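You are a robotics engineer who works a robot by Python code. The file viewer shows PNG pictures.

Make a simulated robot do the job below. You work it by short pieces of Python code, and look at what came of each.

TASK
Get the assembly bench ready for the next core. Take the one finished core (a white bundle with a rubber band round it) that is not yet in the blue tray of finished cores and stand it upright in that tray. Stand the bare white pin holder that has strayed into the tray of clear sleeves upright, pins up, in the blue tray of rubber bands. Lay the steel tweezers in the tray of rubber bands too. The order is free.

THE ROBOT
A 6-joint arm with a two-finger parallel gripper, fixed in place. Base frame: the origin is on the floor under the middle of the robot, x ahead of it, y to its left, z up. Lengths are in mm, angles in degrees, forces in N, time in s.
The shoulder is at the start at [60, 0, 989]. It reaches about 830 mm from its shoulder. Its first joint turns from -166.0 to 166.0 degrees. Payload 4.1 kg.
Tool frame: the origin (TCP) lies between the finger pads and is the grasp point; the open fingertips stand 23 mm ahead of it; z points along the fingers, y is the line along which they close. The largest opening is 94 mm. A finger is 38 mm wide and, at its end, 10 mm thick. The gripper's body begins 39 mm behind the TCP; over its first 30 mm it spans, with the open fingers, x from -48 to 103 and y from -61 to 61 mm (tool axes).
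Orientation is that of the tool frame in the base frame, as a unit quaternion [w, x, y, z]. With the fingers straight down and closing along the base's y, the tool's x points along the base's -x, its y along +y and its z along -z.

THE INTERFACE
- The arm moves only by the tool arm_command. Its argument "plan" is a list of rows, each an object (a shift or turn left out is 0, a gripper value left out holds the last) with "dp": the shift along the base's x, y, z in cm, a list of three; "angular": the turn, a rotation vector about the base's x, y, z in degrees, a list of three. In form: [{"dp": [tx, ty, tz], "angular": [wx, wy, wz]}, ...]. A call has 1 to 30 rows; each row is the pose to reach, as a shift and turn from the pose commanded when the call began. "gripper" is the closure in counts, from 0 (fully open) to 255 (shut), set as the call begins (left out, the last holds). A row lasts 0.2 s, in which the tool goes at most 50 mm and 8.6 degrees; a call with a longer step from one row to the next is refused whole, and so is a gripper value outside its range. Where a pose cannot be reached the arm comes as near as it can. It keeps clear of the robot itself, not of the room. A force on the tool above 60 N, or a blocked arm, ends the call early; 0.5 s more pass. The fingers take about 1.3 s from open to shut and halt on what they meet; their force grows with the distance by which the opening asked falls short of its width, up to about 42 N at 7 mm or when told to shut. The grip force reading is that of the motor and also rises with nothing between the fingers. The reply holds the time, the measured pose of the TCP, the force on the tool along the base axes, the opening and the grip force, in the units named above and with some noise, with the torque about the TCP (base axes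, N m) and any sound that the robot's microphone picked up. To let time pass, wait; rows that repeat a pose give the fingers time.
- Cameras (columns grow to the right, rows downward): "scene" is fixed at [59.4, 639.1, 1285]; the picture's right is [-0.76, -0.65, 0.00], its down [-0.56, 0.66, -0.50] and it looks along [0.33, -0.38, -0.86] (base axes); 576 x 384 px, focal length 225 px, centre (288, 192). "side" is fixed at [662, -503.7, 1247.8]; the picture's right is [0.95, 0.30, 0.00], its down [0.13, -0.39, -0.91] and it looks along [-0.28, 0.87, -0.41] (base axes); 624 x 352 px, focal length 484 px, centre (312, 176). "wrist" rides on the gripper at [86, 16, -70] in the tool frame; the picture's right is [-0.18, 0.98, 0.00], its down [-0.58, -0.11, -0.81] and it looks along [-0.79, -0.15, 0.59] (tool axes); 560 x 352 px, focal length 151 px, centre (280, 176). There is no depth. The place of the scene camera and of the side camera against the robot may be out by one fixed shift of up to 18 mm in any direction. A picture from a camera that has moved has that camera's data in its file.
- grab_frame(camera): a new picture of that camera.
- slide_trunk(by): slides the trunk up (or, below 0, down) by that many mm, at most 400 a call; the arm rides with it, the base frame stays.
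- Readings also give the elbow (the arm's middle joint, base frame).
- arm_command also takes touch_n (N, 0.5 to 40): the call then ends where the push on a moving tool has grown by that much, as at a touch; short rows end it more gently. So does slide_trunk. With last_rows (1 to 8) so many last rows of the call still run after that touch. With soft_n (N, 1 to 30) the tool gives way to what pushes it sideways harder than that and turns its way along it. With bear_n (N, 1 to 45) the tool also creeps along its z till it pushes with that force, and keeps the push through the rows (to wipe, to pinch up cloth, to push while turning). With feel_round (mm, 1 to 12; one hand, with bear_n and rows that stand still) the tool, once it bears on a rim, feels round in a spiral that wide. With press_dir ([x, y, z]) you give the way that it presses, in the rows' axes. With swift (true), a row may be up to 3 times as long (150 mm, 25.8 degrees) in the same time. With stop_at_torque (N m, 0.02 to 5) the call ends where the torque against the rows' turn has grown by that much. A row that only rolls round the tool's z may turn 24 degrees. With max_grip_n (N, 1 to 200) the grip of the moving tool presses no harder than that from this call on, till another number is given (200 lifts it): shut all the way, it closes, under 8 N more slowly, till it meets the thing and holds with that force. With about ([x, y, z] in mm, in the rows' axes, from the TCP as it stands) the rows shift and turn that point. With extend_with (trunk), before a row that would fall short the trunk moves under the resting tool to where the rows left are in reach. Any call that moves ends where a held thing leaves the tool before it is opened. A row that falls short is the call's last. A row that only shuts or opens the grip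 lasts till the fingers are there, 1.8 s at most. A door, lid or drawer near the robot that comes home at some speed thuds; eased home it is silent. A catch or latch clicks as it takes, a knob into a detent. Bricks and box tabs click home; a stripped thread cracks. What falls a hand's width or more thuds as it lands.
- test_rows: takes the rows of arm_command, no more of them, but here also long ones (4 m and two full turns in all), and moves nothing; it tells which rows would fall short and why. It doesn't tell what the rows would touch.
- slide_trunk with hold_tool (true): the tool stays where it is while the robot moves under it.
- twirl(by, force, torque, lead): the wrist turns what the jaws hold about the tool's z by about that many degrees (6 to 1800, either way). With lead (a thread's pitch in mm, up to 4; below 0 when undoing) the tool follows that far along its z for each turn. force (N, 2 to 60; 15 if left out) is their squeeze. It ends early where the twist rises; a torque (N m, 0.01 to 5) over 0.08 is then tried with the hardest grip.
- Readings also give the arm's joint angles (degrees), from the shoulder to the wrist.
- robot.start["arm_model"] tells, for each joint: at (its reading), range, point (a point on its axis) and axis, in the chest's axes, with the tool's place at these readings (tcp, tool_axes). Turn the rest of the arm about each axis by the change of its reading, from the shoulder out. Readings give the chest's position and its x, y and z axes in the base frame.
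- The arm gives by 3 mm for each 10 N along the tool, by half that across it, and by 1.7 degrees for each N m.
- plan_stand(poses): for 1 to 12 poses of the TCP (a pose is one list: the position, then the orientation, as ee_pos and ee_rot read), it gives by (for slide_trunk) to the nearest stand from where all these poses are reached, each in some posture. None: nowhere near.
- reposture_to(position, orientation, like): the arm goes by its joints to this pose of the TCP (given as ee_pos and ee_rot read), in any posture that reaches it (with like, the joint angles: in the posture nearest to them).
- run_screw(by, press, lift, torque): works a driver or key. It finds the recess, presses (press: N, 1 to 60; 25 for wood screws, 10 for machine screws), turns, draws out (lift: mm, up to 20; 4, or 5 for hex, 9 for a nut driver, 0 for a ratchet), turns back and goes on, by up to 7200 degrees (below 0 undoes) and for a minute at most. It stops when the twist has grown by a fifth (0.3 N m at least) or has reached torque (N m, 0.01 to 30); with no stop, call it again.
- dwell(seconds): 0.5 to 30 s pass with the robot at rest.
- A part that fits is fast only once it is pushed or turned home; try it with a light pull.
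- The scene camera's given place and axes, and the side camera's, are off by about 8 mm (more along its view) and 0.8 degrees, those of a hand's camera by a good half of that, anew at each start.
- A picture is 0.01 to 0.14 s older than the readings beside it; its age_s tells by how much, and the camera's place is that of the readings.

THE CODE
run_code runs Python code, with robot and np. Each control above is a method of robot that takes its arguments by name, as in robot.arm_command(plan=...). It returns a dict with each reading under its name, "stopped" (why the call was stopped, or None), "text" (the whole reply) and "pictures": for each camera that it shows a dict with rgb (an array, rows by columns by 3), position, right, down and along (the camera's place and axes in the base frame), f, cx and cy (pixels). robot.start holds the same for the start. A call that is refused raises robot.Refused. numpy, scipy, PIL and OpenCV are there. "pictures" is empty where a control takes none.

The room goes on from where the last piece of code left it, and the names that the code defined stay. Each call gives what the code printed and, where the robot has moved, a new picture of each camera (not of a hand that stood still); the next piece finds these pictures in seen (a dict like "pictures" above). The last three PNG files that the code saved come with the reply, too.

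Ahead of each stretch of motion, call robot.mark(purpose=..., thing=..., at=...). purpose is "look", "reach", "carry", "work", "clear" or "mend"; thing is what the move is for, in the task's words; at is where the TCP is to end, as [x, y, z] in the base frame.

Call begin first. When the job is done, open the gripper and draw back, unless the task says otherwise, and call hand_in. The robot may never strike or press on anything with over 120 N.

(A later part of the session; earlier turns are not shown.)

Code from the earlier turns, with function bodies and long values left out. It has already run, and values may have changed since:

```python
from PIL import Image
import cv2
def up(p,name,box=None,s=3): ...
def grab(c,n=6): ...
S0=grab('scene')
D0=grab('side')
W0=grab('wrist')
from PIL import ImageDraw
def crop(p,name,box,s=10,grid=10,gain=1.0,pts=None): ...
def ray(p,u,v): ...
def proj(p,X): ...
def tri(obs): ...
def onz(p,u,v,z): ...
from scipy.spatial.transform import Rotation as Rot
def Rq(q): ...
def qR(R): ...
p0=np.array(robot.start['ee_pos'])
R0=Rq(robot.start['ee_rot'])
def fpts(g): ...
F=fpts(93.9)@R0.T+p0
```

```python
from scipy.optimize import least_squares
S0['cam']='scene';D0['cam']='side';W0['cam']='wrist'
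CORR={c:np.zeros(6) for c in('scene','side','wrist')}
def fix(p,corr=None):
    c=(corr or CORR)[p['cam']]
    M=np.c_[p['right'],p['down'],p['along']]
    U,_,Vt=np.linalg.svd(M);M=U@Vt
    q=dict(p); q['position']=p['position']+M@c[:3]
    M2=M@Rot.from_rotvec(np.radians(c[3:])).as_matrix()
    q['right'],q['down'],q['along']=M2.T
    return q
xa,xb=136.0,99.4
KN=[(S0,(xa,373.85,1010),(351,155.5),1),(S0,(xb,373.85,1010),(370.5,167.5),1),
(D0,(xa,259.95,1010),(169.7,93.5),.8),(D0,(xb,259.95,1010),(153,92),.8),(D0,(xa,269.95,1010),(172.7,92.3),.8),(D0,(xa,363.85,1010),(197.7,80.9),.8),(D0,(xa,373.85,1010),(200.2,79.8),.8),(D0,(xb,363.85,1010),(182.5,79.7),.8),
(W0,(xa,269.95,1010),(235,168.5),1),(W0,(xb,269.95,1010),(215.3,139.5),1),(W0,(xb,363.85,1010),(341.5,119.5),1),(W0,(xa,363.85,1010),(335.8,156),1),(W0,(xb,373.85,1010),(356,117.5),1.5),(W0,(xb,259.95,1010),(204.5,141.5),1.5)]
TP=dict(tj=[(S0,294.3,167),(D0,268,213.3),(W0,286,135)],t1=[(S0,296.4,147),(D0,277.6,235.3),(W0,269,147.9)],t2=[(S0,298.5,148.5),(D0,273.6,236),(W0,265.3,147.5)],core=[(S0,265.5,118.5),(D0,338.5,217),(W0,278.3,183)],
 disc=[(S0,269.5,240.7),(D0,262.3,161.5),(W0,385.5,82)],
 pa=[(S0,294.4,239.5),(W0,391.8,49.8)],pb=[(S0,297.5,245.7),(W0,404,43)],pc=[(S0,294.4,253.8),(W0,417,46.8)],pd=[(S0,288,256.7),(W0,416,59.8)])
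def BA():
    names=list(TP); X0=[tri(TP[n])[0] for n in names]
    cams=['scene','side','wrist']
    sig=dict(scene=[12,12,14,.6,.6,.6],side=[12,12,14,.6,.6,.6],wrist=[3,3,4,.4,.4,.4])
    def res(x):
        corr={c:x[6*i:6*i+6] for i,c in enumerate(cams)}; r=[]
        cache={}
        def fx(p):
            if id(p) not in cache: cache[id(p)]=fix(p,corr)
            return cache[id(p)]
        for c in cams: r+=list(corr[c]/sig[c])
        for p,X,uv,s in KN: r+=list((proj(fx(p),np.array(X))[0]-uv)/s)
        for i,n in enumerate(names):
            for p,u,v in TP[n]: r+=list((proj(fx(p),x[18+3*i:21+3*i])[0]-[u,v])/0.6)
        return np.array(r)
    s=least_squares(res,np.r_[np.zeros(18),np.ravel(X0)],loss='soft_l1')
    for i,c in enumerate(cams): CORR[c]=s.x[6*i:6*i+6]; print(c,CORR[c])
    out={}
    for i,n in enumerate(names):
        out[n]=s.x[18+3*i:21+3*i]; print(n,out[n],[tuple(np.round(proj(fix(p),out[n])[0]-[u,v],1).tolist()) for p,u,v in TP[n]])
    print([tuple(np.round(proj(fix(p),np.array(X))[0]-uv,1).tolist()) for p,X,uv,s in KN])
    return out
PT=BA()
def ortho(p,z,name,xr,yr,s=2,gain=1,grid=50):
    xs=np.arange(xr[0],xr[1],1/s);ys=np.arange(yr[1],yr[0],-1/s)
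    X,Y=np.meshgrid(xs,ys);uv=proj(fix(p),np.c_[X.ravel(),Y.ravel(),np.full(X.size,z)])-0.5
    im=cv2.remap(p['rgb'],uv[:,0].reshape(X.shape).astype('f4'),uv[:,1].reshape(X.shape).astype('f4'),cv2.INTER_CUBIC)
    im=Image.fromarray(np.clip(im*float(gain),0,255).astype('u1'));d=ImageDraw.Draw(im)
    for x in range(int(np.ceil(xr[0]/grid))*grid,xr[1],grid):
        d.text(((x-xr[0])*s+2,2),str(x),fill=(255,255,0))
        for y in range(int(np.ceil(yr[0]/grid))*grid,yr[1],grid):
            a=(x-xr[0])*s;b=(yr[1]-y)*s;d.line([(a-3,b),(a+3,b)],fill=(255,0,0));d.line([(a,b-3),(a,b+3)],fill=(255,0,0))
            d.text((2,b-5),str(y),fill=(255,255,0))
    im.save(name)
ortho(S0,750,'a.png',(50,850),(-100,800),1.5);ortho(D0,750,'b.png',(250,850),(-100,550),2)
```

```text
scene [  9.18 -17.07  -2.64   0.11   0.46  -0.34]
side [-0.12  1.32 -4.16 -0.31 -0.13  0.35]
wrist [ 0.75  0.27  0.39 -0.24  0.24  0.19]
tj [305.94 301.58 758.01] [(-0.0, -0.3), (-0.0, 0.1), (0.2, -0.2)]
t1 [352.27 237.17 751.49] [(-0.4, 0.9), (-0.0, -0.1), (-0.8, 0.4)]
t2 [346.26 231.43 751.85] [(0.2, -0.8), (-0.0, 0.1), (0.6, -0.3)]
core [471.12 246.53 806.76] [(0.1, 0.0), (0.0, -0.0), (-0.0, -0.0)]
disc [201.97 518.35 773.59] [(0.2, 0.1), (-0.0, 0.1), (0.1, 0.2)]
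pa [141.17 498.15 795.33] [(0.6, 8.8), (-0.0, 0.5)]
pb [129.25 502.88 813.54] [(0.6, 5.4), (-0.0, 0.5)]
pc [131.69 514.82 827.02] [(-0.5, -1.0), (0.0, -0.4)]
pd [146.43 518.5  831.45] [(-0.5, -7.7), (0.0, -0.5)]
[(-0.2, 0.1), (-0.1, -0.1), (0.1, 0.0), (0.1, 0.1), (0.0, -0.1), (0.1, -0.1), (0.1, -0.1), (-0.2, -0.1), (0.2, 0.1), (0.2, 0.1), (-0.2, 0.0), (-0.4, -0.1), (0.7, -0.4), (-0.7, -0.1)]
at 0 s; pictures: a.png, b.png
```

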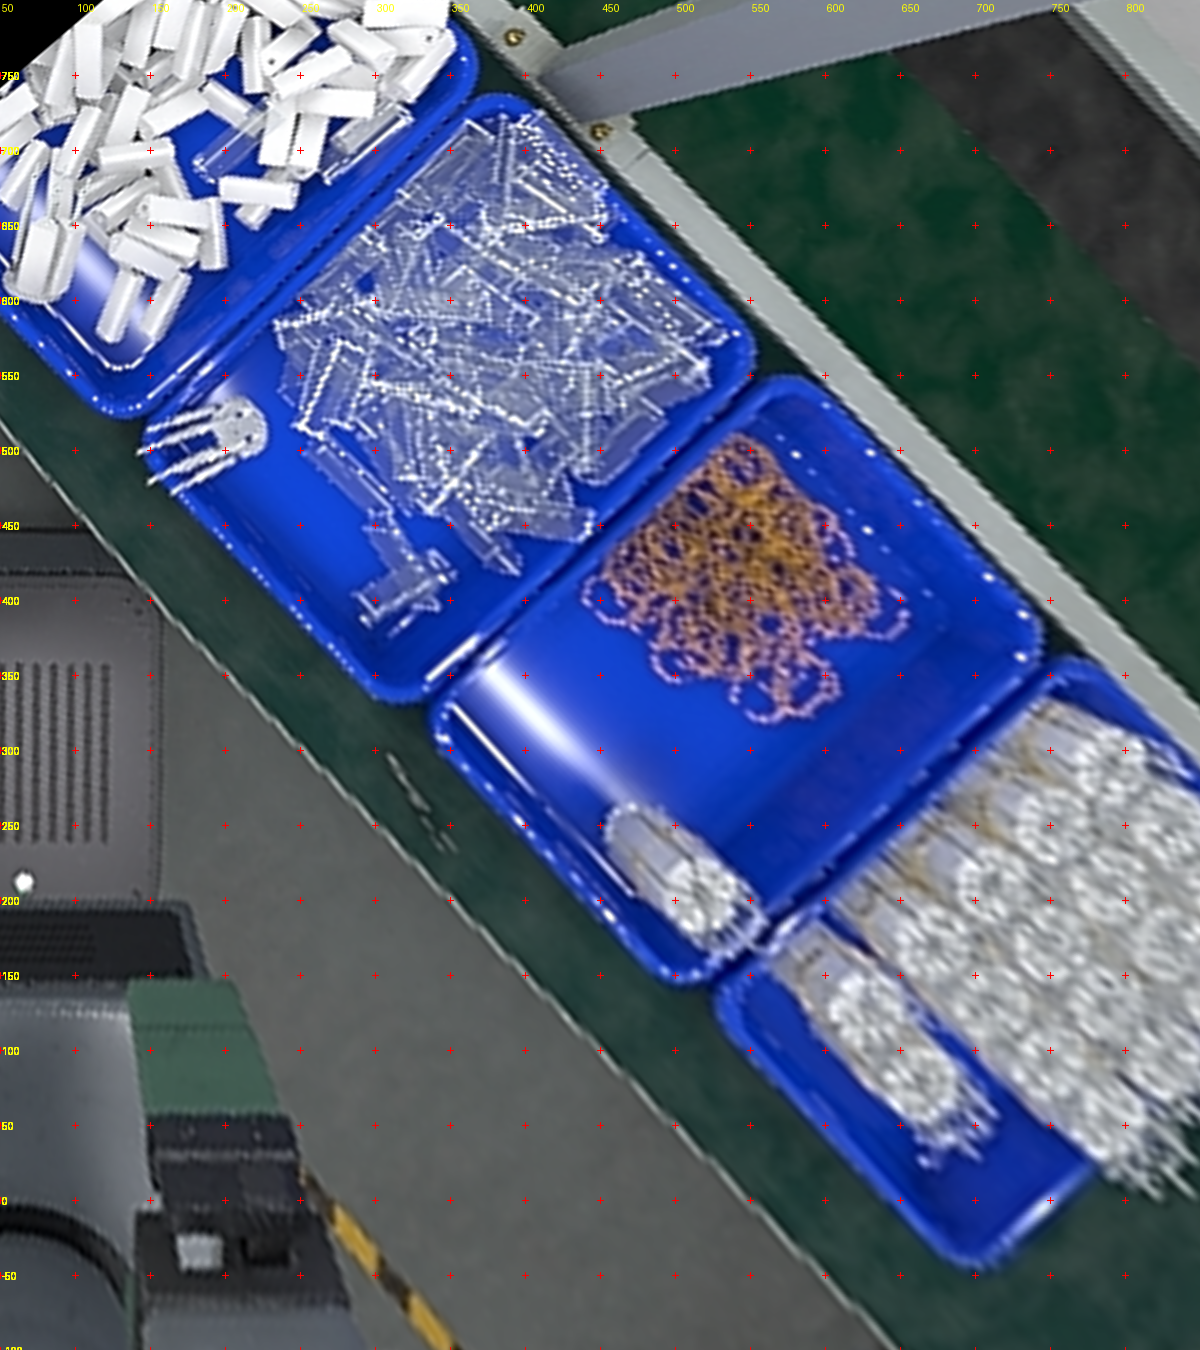

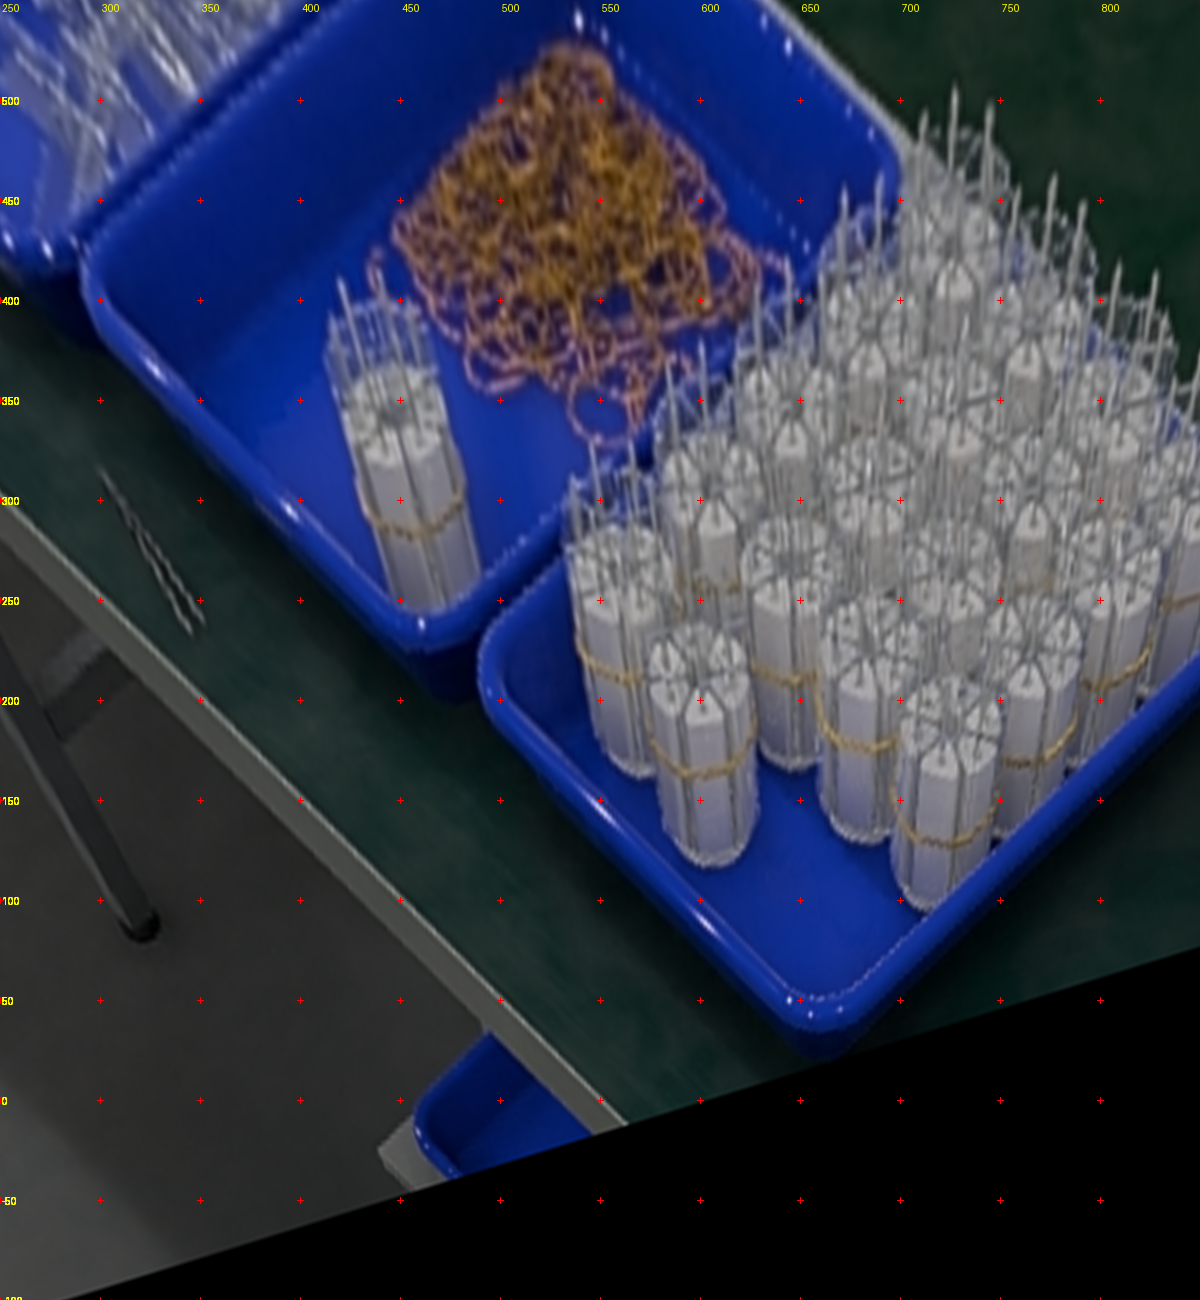

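```python
for k in ('pa','pb','pc','pd'): TP.pop(k)
TP.update(pA=[(S0,297.5,245.7),(W0,391.8,49.8)],pB=[(S0,294.4,253.8),(W0,404,43)],pC=[(S0,288,256.7),(W0,417,46.8)])
PT=BA()
print(proj(fix(D0),np.array([PT[k] for k in('pA','pB','pC')])))
crop(S0,'a.png',(175,50,295,120),12)
crop(D0,'b.png',(335,195,520,352),8)
crop(S0,'c.png',(115,100,295,290),6)
```

```text
scene [  9.38 -16.07  -2.97   0.19   0.45  -0.45]
side [ 0.57  1.6  -5.08 -0.31 -0.15  0.35]
wrist [ 0.82  0.28  0.45 -0.24  0.21  0.23]
tj [306.14 301.45 757.78] [(-0.0, -0.3), (-0.1, 0.1), (0.2, -0.2)]
t1 [352.54 237.03 751.23] [(-0.3, 0.9), (-0.0, -0.1), (-0.8, 0.4)]
t2 [346.53 231.27 751.59] [(0.2, -0.7), (-0.0, 0.1), (0.6, -0.3)]
core [471.55 246.39 806.54] [(0.1, 0.0), (0.1, -0.0), (0.0, -0.0)]
disc [202.   518.32 773.46] [(0.1, -0.0), (-0.0, 0.1), (0.1, 0.1)]
pA [137.53 492.81 805.09] [(0.3, 0.5), (-0.0, 0.3)]
pB [132.94 509.84 801.35] [(-0.0, -0.0), (0.0, -0.0)]
pC [138.19 525.7  810.85] [(-0.1, -0.1), (0.0, -0.1)]
[(-0.2, -0.1), (-0.2, -0.2), (0.1, 0.0), (0.1, 0.1), (0.0, -0.1), (0.1, -0.1), (0.0, -0.1), (-0.2, -0.1), (0.2, 0.1), (0.1, 0.1), (-0.2, -0.1), (-0.3, -0.1), (0.7, -0.5), (-0.8, -0.0)]
[[233.54 150.79]
 [235.   149.57]
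 [239.38 144.08]]
at 0 s; pictures: a.png, b.png, c.png
```

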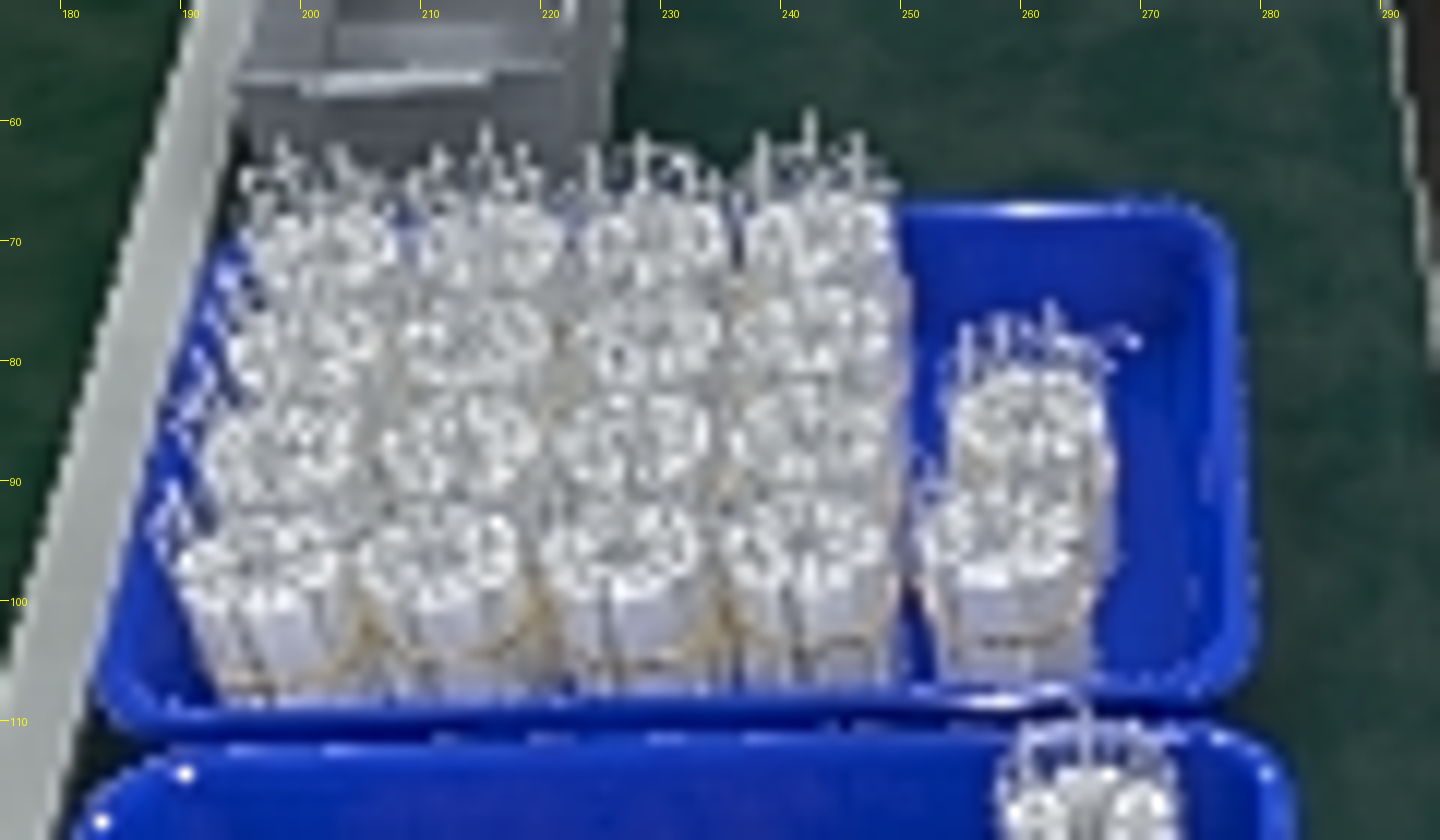

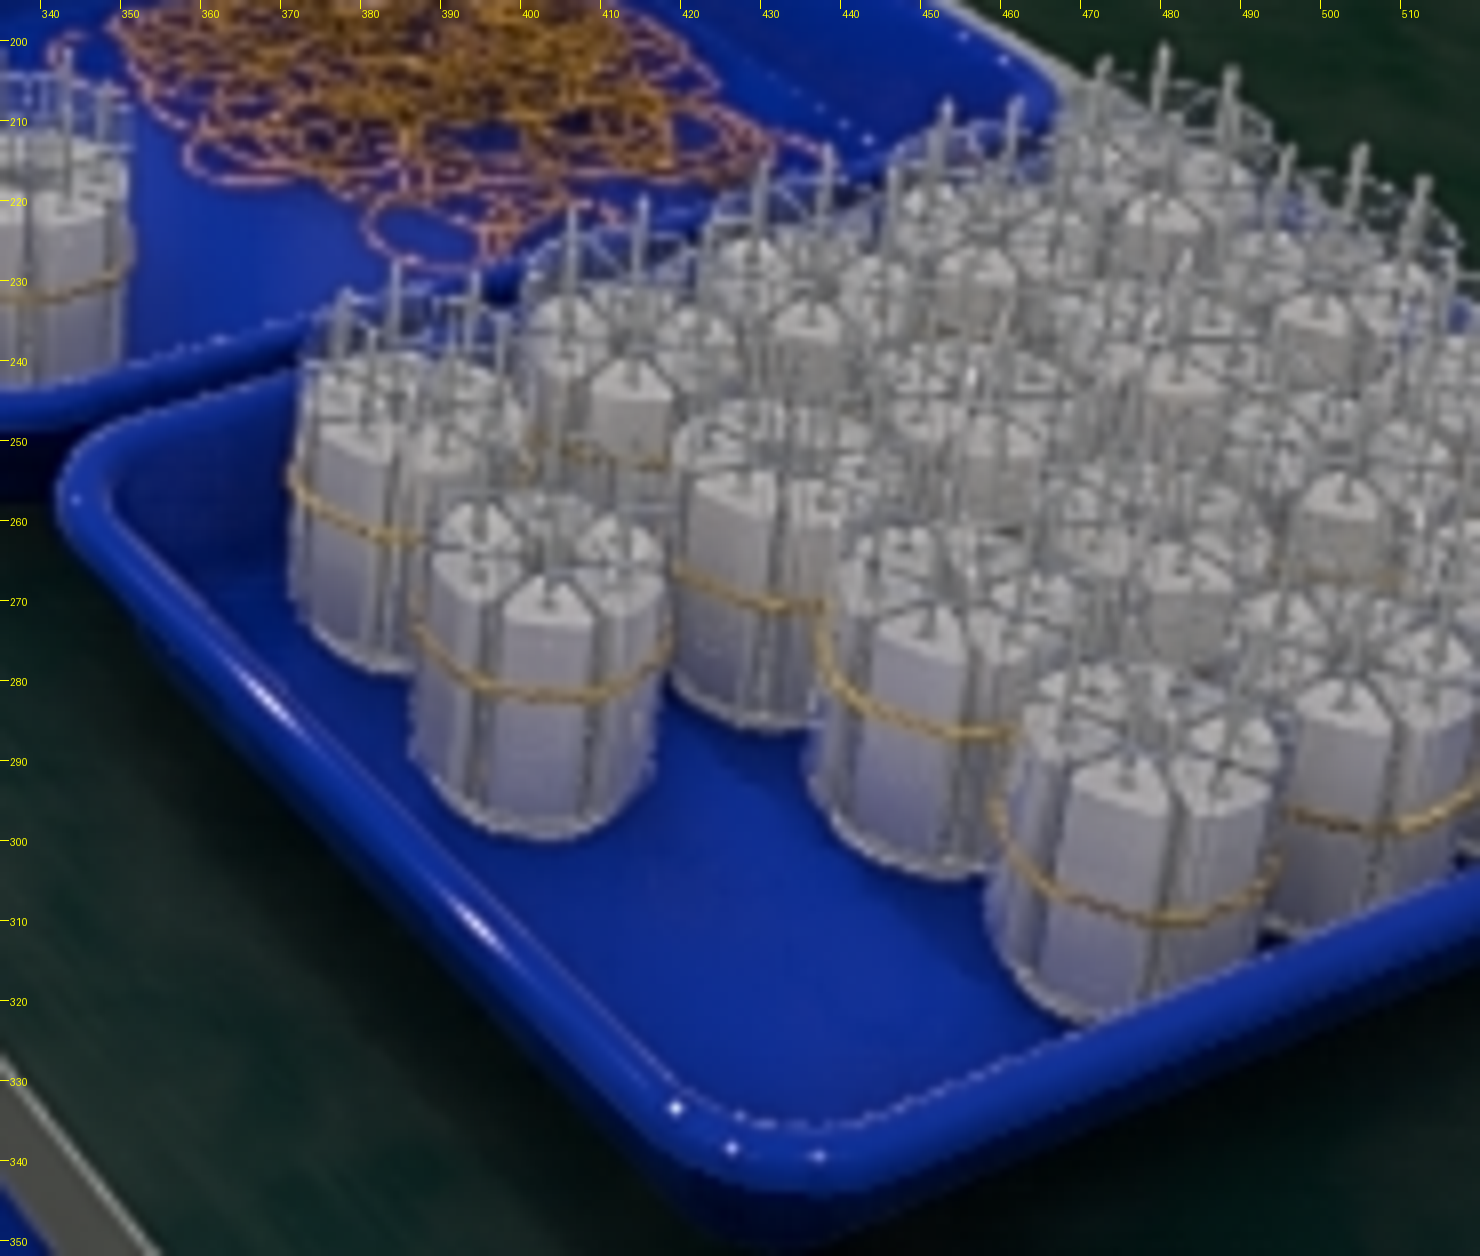

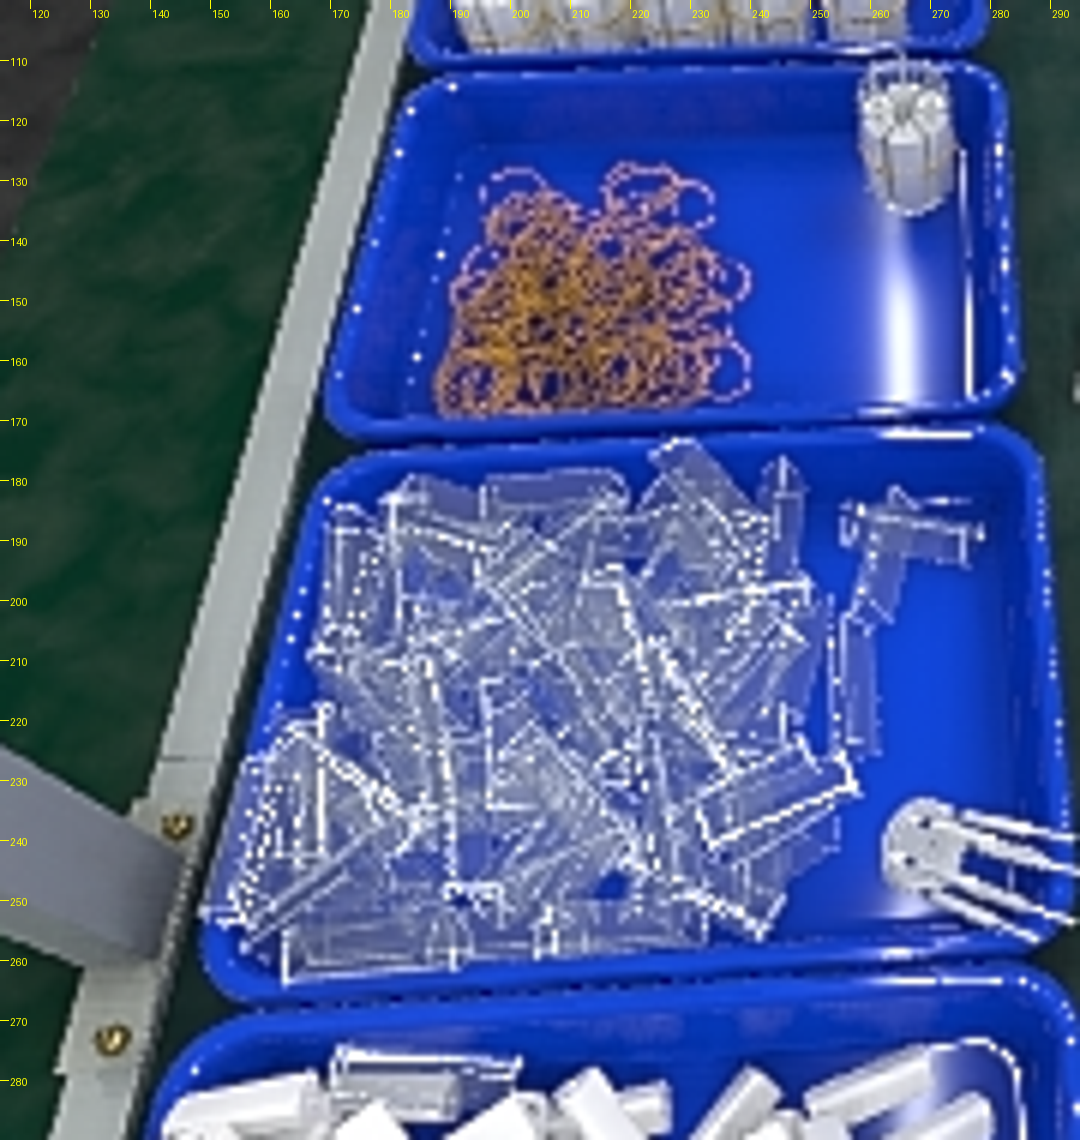

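```python
TP.update(ca=[(S0,260.7,85),(D0,403.5,264)],cb=[(S0,258.3,94.5),(D0,386.5,246.5)],cc=[(S0,243,70),(D0,479.5,288)],screw=[(S0,144.5,237.5),(W0,458.3,131.7)])
TP['pA'].append((D0,233.3,150.5));TP['pB'].append((D0,235,149));TP['pC'].append((D0,238.7,143.5))
PT=BA()
ortho(S0,790,'a.png',(270,830),(-50,560),2);ortho(D0,790,'b.png',(270,830),(-50,560),2)
ortho(W0,790,'c.png',(50,560),(150,700),2)
```

```text
scene [ 10.32 -13.28   1.3    0.53   0.49  -0.98]
side [ 3.08  3.59 -2.07 -0.16 -0.33  0.33]
wrist [ 0.93  0.17  0.36 -0.29  0.12  0.31]
tj [305.87 301.13 758.82] [(-0.0, -0.3), (-0.1, 0.1), (0.2, -0.1)]
t1 [352.4  237.06 752.13] [(-0.3, 1.1), (-0.0, -0.1), (-0.7, 0.5)]
t2 [346.43 231.29 752.47] [(0.2, -0.6), (-0.0, 0.1), (0.8, -0.2)]
core [471.11 246.6  807.04] [(0.3, -0.1), (0.1, 0.0), (0.3, -0.1)]
disc [201.13 516.65 775.52] [(-0.4, -0.2), (-0.2, 0.0), (-0.0, -0.1)]
pA [136.91 491.16 807.79] [(0.1, 0.4), (-0.1, 0.2), (-0.0, -0.1)]
pB [132.38 508.   804.49] [(-0.3, -0.1), (0.0, -0.1), (-0.2, 0.0)]
pC [137.22 523.27 814.35] [(-0.1, -0.4), (0.0, -0.3), (0.2, -0.0)]
ca [605.44 135.65 805.13] [(-0.3, -0.1), (-0.1, 0.1)]
cb [571.85 177.92 805.08] [(0.3, 0.1), (0.1, -0.1)]
cc [719.27 112.65 802.27] [(0.1, 0.1), (0.0, -0.0)]
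screw [361.14 693.05 862.95] [(0.2, 1.2), (-0.2, 25.2)]
[(0.1, -0.3), (0.3, -0.2), (0.0, 0.0), (0.0, 0.1), (-0.0, -0.1), (0.3, 0.0), (0.2, 0.0), (-0.1, 0.0), (0.4, 0.2), (0.2, 0.3), (-0.2, -0.1), (-0.3, -0.2), (0.7, -0.6), (-0.6, 0.1)]
at 0 s; pictures: a.png, b.png, c.png
```

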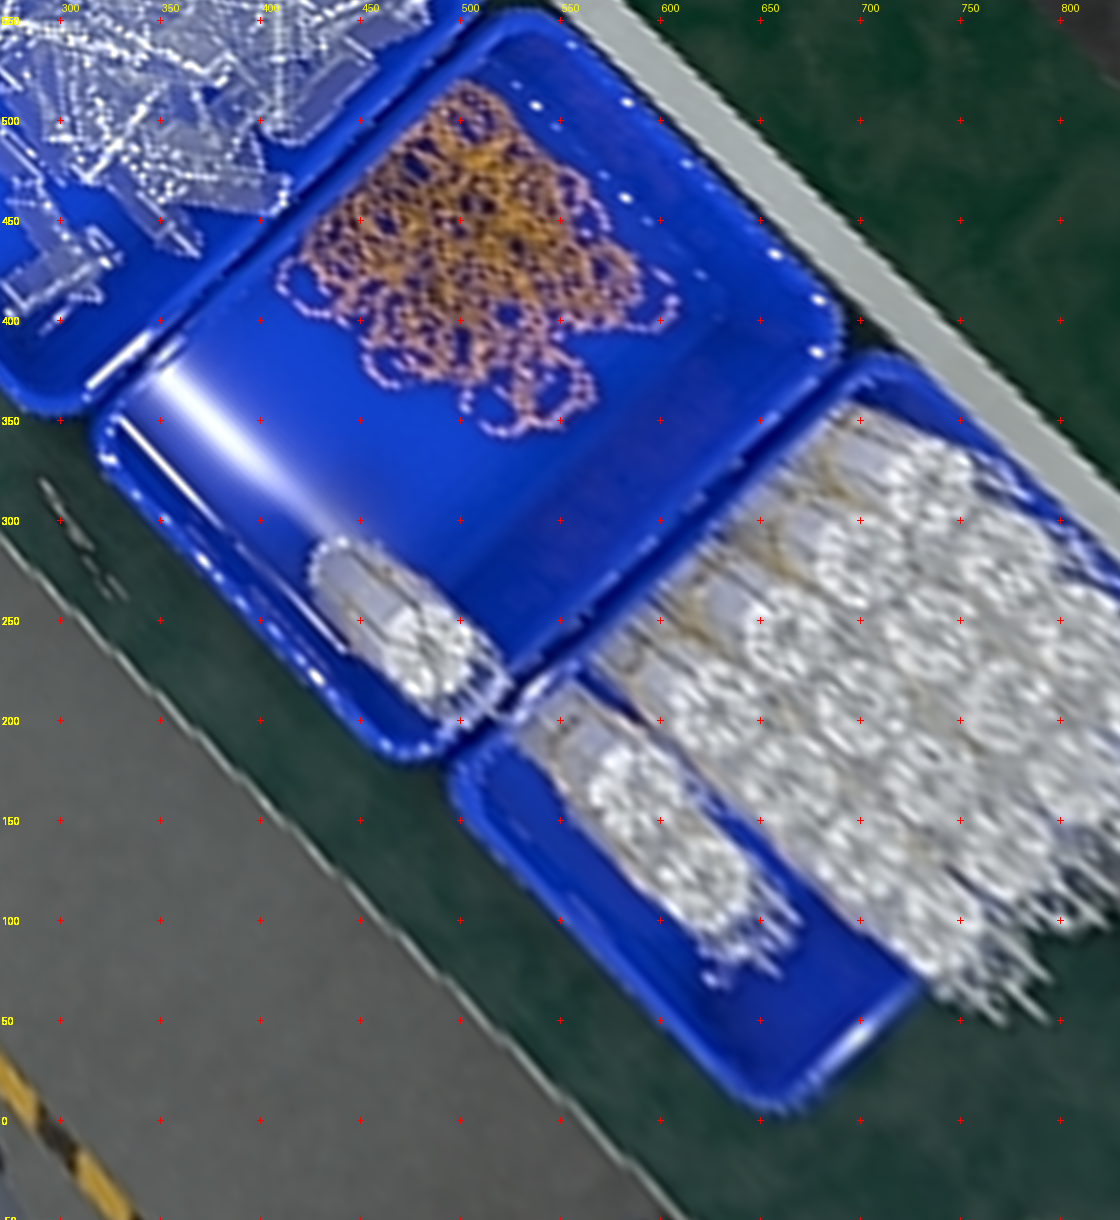

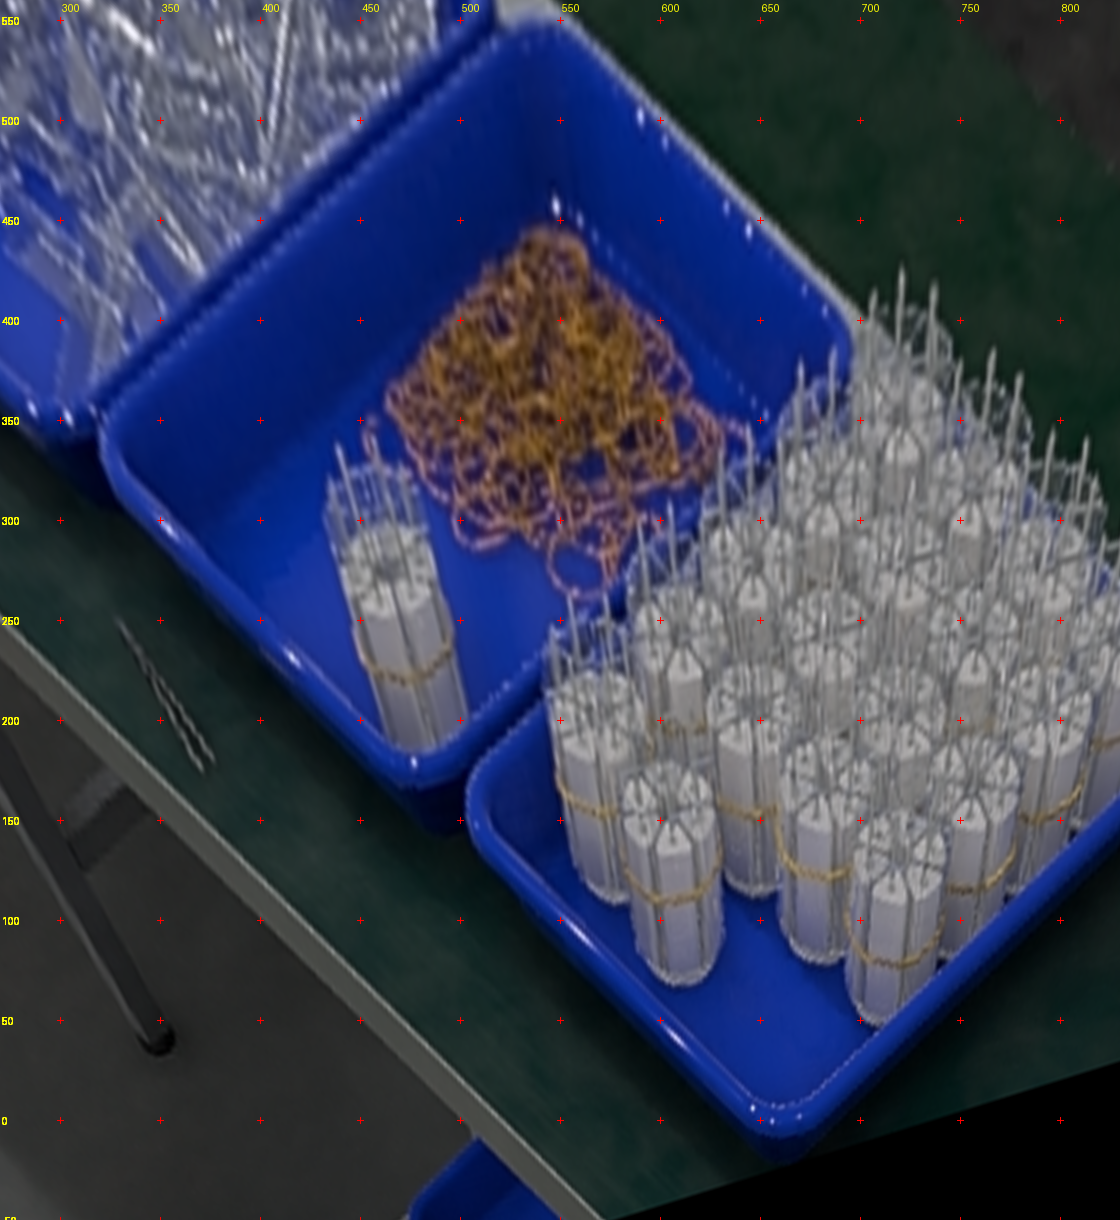

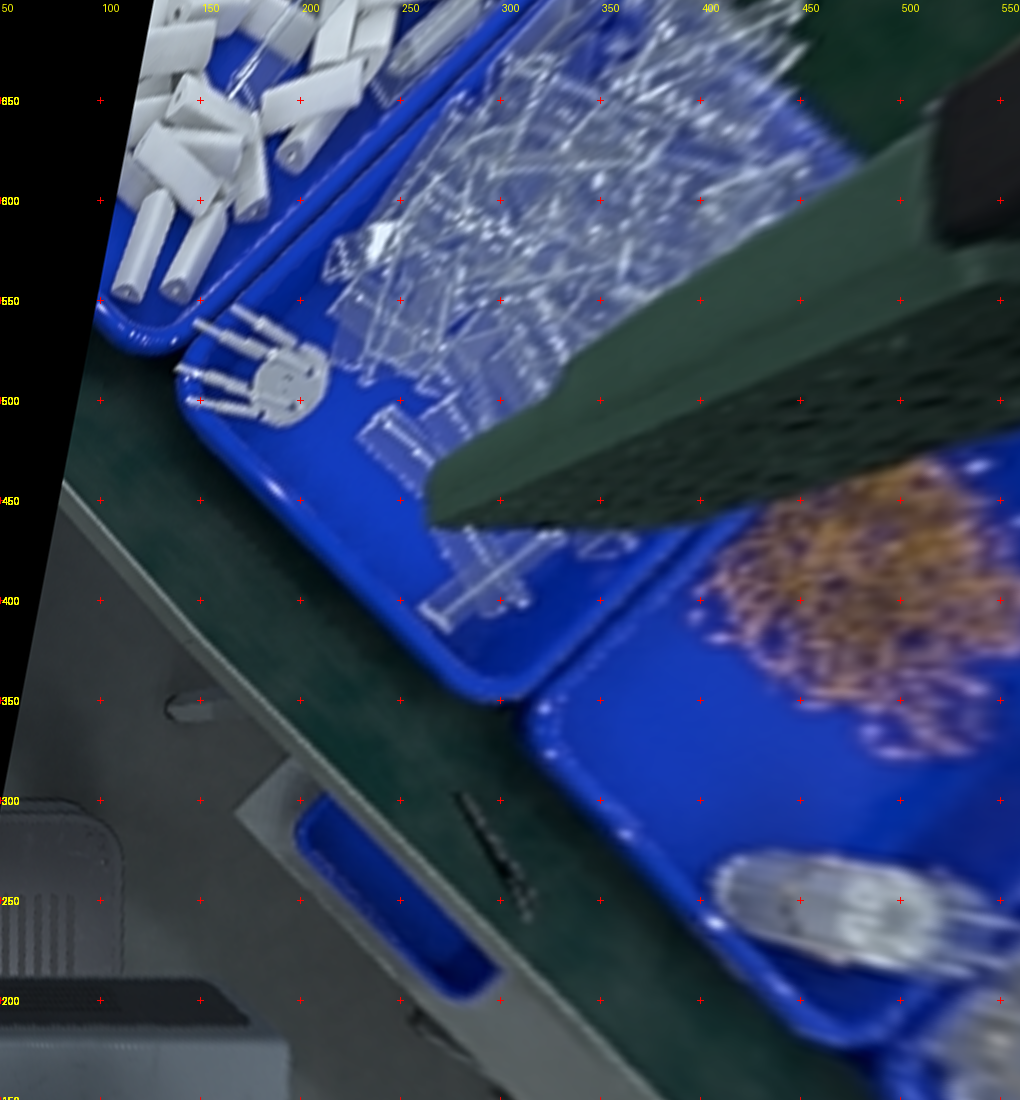

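```python
TP['screw']=[(S0,133.7,273.3),(W0,458.3,131.7)]
PT=BA()
def Rz(a): return Rot.from_euler('z',a,degrees=True).as_matrix()
CMD=dict(p=p0.copy(),R=R0.copy())
from scipy.spatial.transform import Slerp
def mkrows(pts,R1=None,step=40,astep=7,rnd=25,nmin=2,rwin=(0,1),ease=True):
    """smooth path from commanded pose through pts (corners rounded), turning to R1 on the way"""
    pa,Ra=CMD['p'],CMD['R']; R1=Ra if R1 is None else R1
    W=[pa]+[np.array(p,float) for p in pts]
    path=[W[0]]
    for i in range(1,len(W)-1):
        a,b,c=W[i-1],W[i],W[i+1]
        r=min(rnd,0.5*np.linalg.norm(b-a),0.5*np.linalg.norm(c-b))
        s=b+(a-b)/np.linalg.norm(a-b)*r; e=b+(c-b)/np.linalg.norm(c-b)*r
        for t in np.linspace(0,1,12): path.append((1-t)**2*s+2*t*(1-t)*b+t*t*e)
    path.append(W[-1]); path=np.array(path)
    L=np.r_[0,np.cumsum(np.linalg.norm(np.diff(path,axis=0),axis=1)+1e-9)]
    rv=Rot.from_matrix(R1@Ra.T).as_rotvec(degrees=True)
    for n in range(nmin,31):
        t=np.arange(0,n+1)/n
        if ease:
            k=0.25; v=np.minimum(1,np.minimum(np.linspace(0,1,401),1-np.linspace(0,1,401))/k+0.15); c=np.r_[0,np.cumsum((v[1:]+v[:-1])/2)]; s=np.interp(t,np.linspace(0,1,401),c/c[-1])
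        else: s=t
        Pp=np.c_[[np.interp(s*L[-1],L,path[:,j]) for j in range(3)]].T
        w=np.clip((s-rwin[0])/(rwin[1]-rwin[0]),0,1)
        if np.linalg.norm(np.diff(Pp,axis=0),axis=1).max()<=step and np.diff(w).max()*np.linalg.norm(rv)<=astep: break
    rows=[dict(dp=((Pp[i]-pa)/10).round(4).tolist(),angular=(rv*w[i]).round(4).tolist()) for i in range(1,n+1)]
    return rows,W[-1],R1
def show(r):
    print({k:r.get(k) for k in('stopped','time','ee_pos','ee_rot','force','wrist_torque','finger_gap','grip_force','joint angles')})
    ex=[l for l in r['text'].split('\n') if l.split(':')[0] not in('time','ee_pos','ee_rot','force','wrist_torque','finger_gap','grip_force','joint angles','elbow','trunk travel left (down, up)','chest position','chest axes')]
    if ex: print(ex)
def go(pts,R1=None,step=40,astep=7,rnd=25,nmin=2,rwin=(0,1),ease=True,**kw):
    global LAST
    rows,p1,R1=mkrows(pts,R1,step,astep,rnd,nmin,rwin,ease)
    r=robot.arm_command(plan=rows,**kw); LAST=r
    CMD['p']=p1.copy();CMD['R']=R1.copy()
    if r['stopped']: CMD['p']=np.array(r['ee_pos'])
    print(len(rows),'rows');show(r);return r
def cnt(g): return int(round(255*(1-g/94)))
Rc=Rz(44)@R0
rows,_,_=mkrows([(471,246,880)],Rc);print(len(rows),robot.test_rows(plan=rows)['text'])
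print(robot.plan_stand(poses=[[471,246,803]+qR(Rc),[658,82,803]+qR(Rc),[658,82,900]+qR(Rc),[328,268,773]+qR(Rz(-57)@R0)])['text'])
```

```text
scene [ 10.38 -15.28  -1.6    0.31   0.4   -0.6 ]
side [ 0.48  2.06 -4.51 -0.29 -0.16  0.38]
wrist [ 0.85  0.31  0.4  -0.23  0.19  0.25]
tj [306.06 301.28 757.93] [(0.0, -0.2), (-0.0, 0.0), (0.2, -0.1)]
t1 [352.4  236.96 751.29] [(-0.3, 1.1), (-0.0, -0.1), (-0.8, 0.4)]
t2 [346.43 231.16 751.68] [(0.3, -0.6), (0.0, 0.1), (0.6, -0.3)]
core [471.42 246.3  806.52] [(0.2, 0.1), (0.1, -0.0), (0.0, -0.0)]
disc [201.73 517.84 773.93] [(-0.1, 0.0), (-0.2, 0.0), (0.0, 0.1)]
pA [137.16 492.22 806.23] [(0.3, 0.5), (-0.0, 0.3), (0.0, -0.0)]
pB [132.63 509.2  802.84] [(-0.1, -0.0), (0.1, 0.1), (-0.2, 0.1)]
pC [137.54 524.62 812.69] [(0.1, -0.2), (0.1, -0.1), (0.3, 0.1)]
ca [605.7  134.46 804.88] [(-0.4, -0.2), (-0.2, 0.1)]
cb [572.18 176.75 804.85] [(0.3, 0.1), (0.1, -0.1)]
cc [719.76 110.93 802.2 ] [(-0.0, -0.0), (-0.0, 0.0)]
screw [384.12 771.97 759.57] [(0.0, 0.0), (-0.0, 0.0)]
[(-0.3, -0.1), (-0.2, -0.1), (0.1, -0.0), (0.1, 0.1), (0.0, -0.1), (0.1, -0.1), (0.0, -0.1), (-0.2, -0.1), (0.2, 0.1), (0.2, 0.1), (-0.3, -0.1), (-0.3, -0.1), (0.6, -0.6), (-0.7, 0.0)]
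12 every row is in reach
by: 0.0
at 0 s; pictures: scene, wrist, side
```

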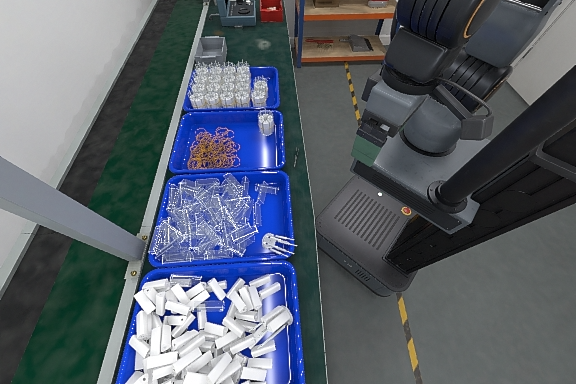

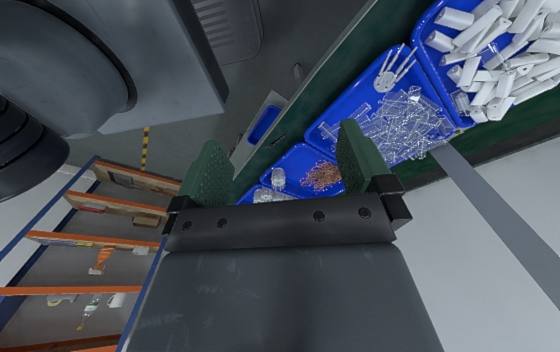

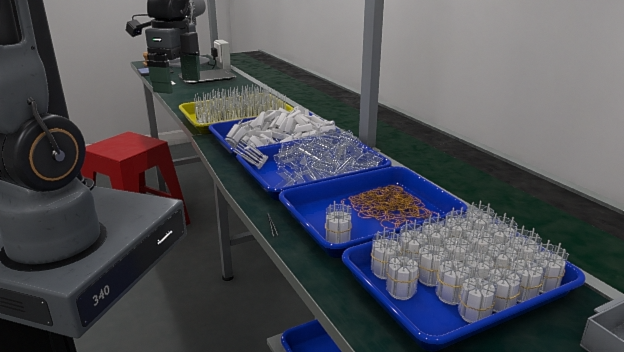

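```python
robot.mark(purpose='reach',thing='finished core',at=[471,246,803])
r=go([(465,247,915),(471,246,875)],Rc,step=45,rnd=60,gripper=cnt(66))
def snap():
    out=[]
    for c in('scene','side','wrist'):
        p=grab(c,4);p['cam']=c;out.append(p)
    return out
S1,D1,W1=snap();r1=r
def circ(c,rad,ax=(0,0,1),n=24):
    ax=np.array(ax,float);ax/=np.linalg.norm(ax);a=np.cross(ax,[0.01,1,0.02]);a/=np.linalg.norm(a);b=np.cross(ax,a)
    t=np.linspace(0,2*np.pi,n,endpoint=False);return np.array(c)+rad*(np.outer(np.cos(t),a)+np.outer(np.sin(t),b))
def fing(r): return fpts(r['finger_gap'])@Rq(r['ee_rot']).T+r['ee_pos']
M=np.r_[circ(PT['core'],23.5),circ(PT['core']-[0,0,54],23.5),[PT['core']],fing(r)]
crop(W1,'a.png',(180,60,380,220),7,pts=proj(fix(W1),M))
crop(D1,'b.png',(290,140,390,260),10,pts=proj(fix(D1),M),gain=1.4)
crop(S1,'c.png',(230,70,310,145),12,pts=proj(fix(S1),M))
```

```text
12 rows
{'stopped': None, 'time': 2.8, 'ee_pos': [468.9, 246.7, 874.2], 'ee_rot': [-0.002, -0.377, 0.926, 0.002], 'force': [-0.4, -0.7, 0.6], 'wrist_torque': [-0.01, -0.01, 0.01], 'finger_gap': 66.1, 'grip_force': 0.0, 'joint angles': [-31.0, 31.7, 0.0, 97.4, 0.3, 51.1, -13.4]}
["joints allow a turn about the tool's z of: [180.0, -160.0]"]
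at 3 s; pictures: scene, wrist, side, a.png, b.png, c.png
```

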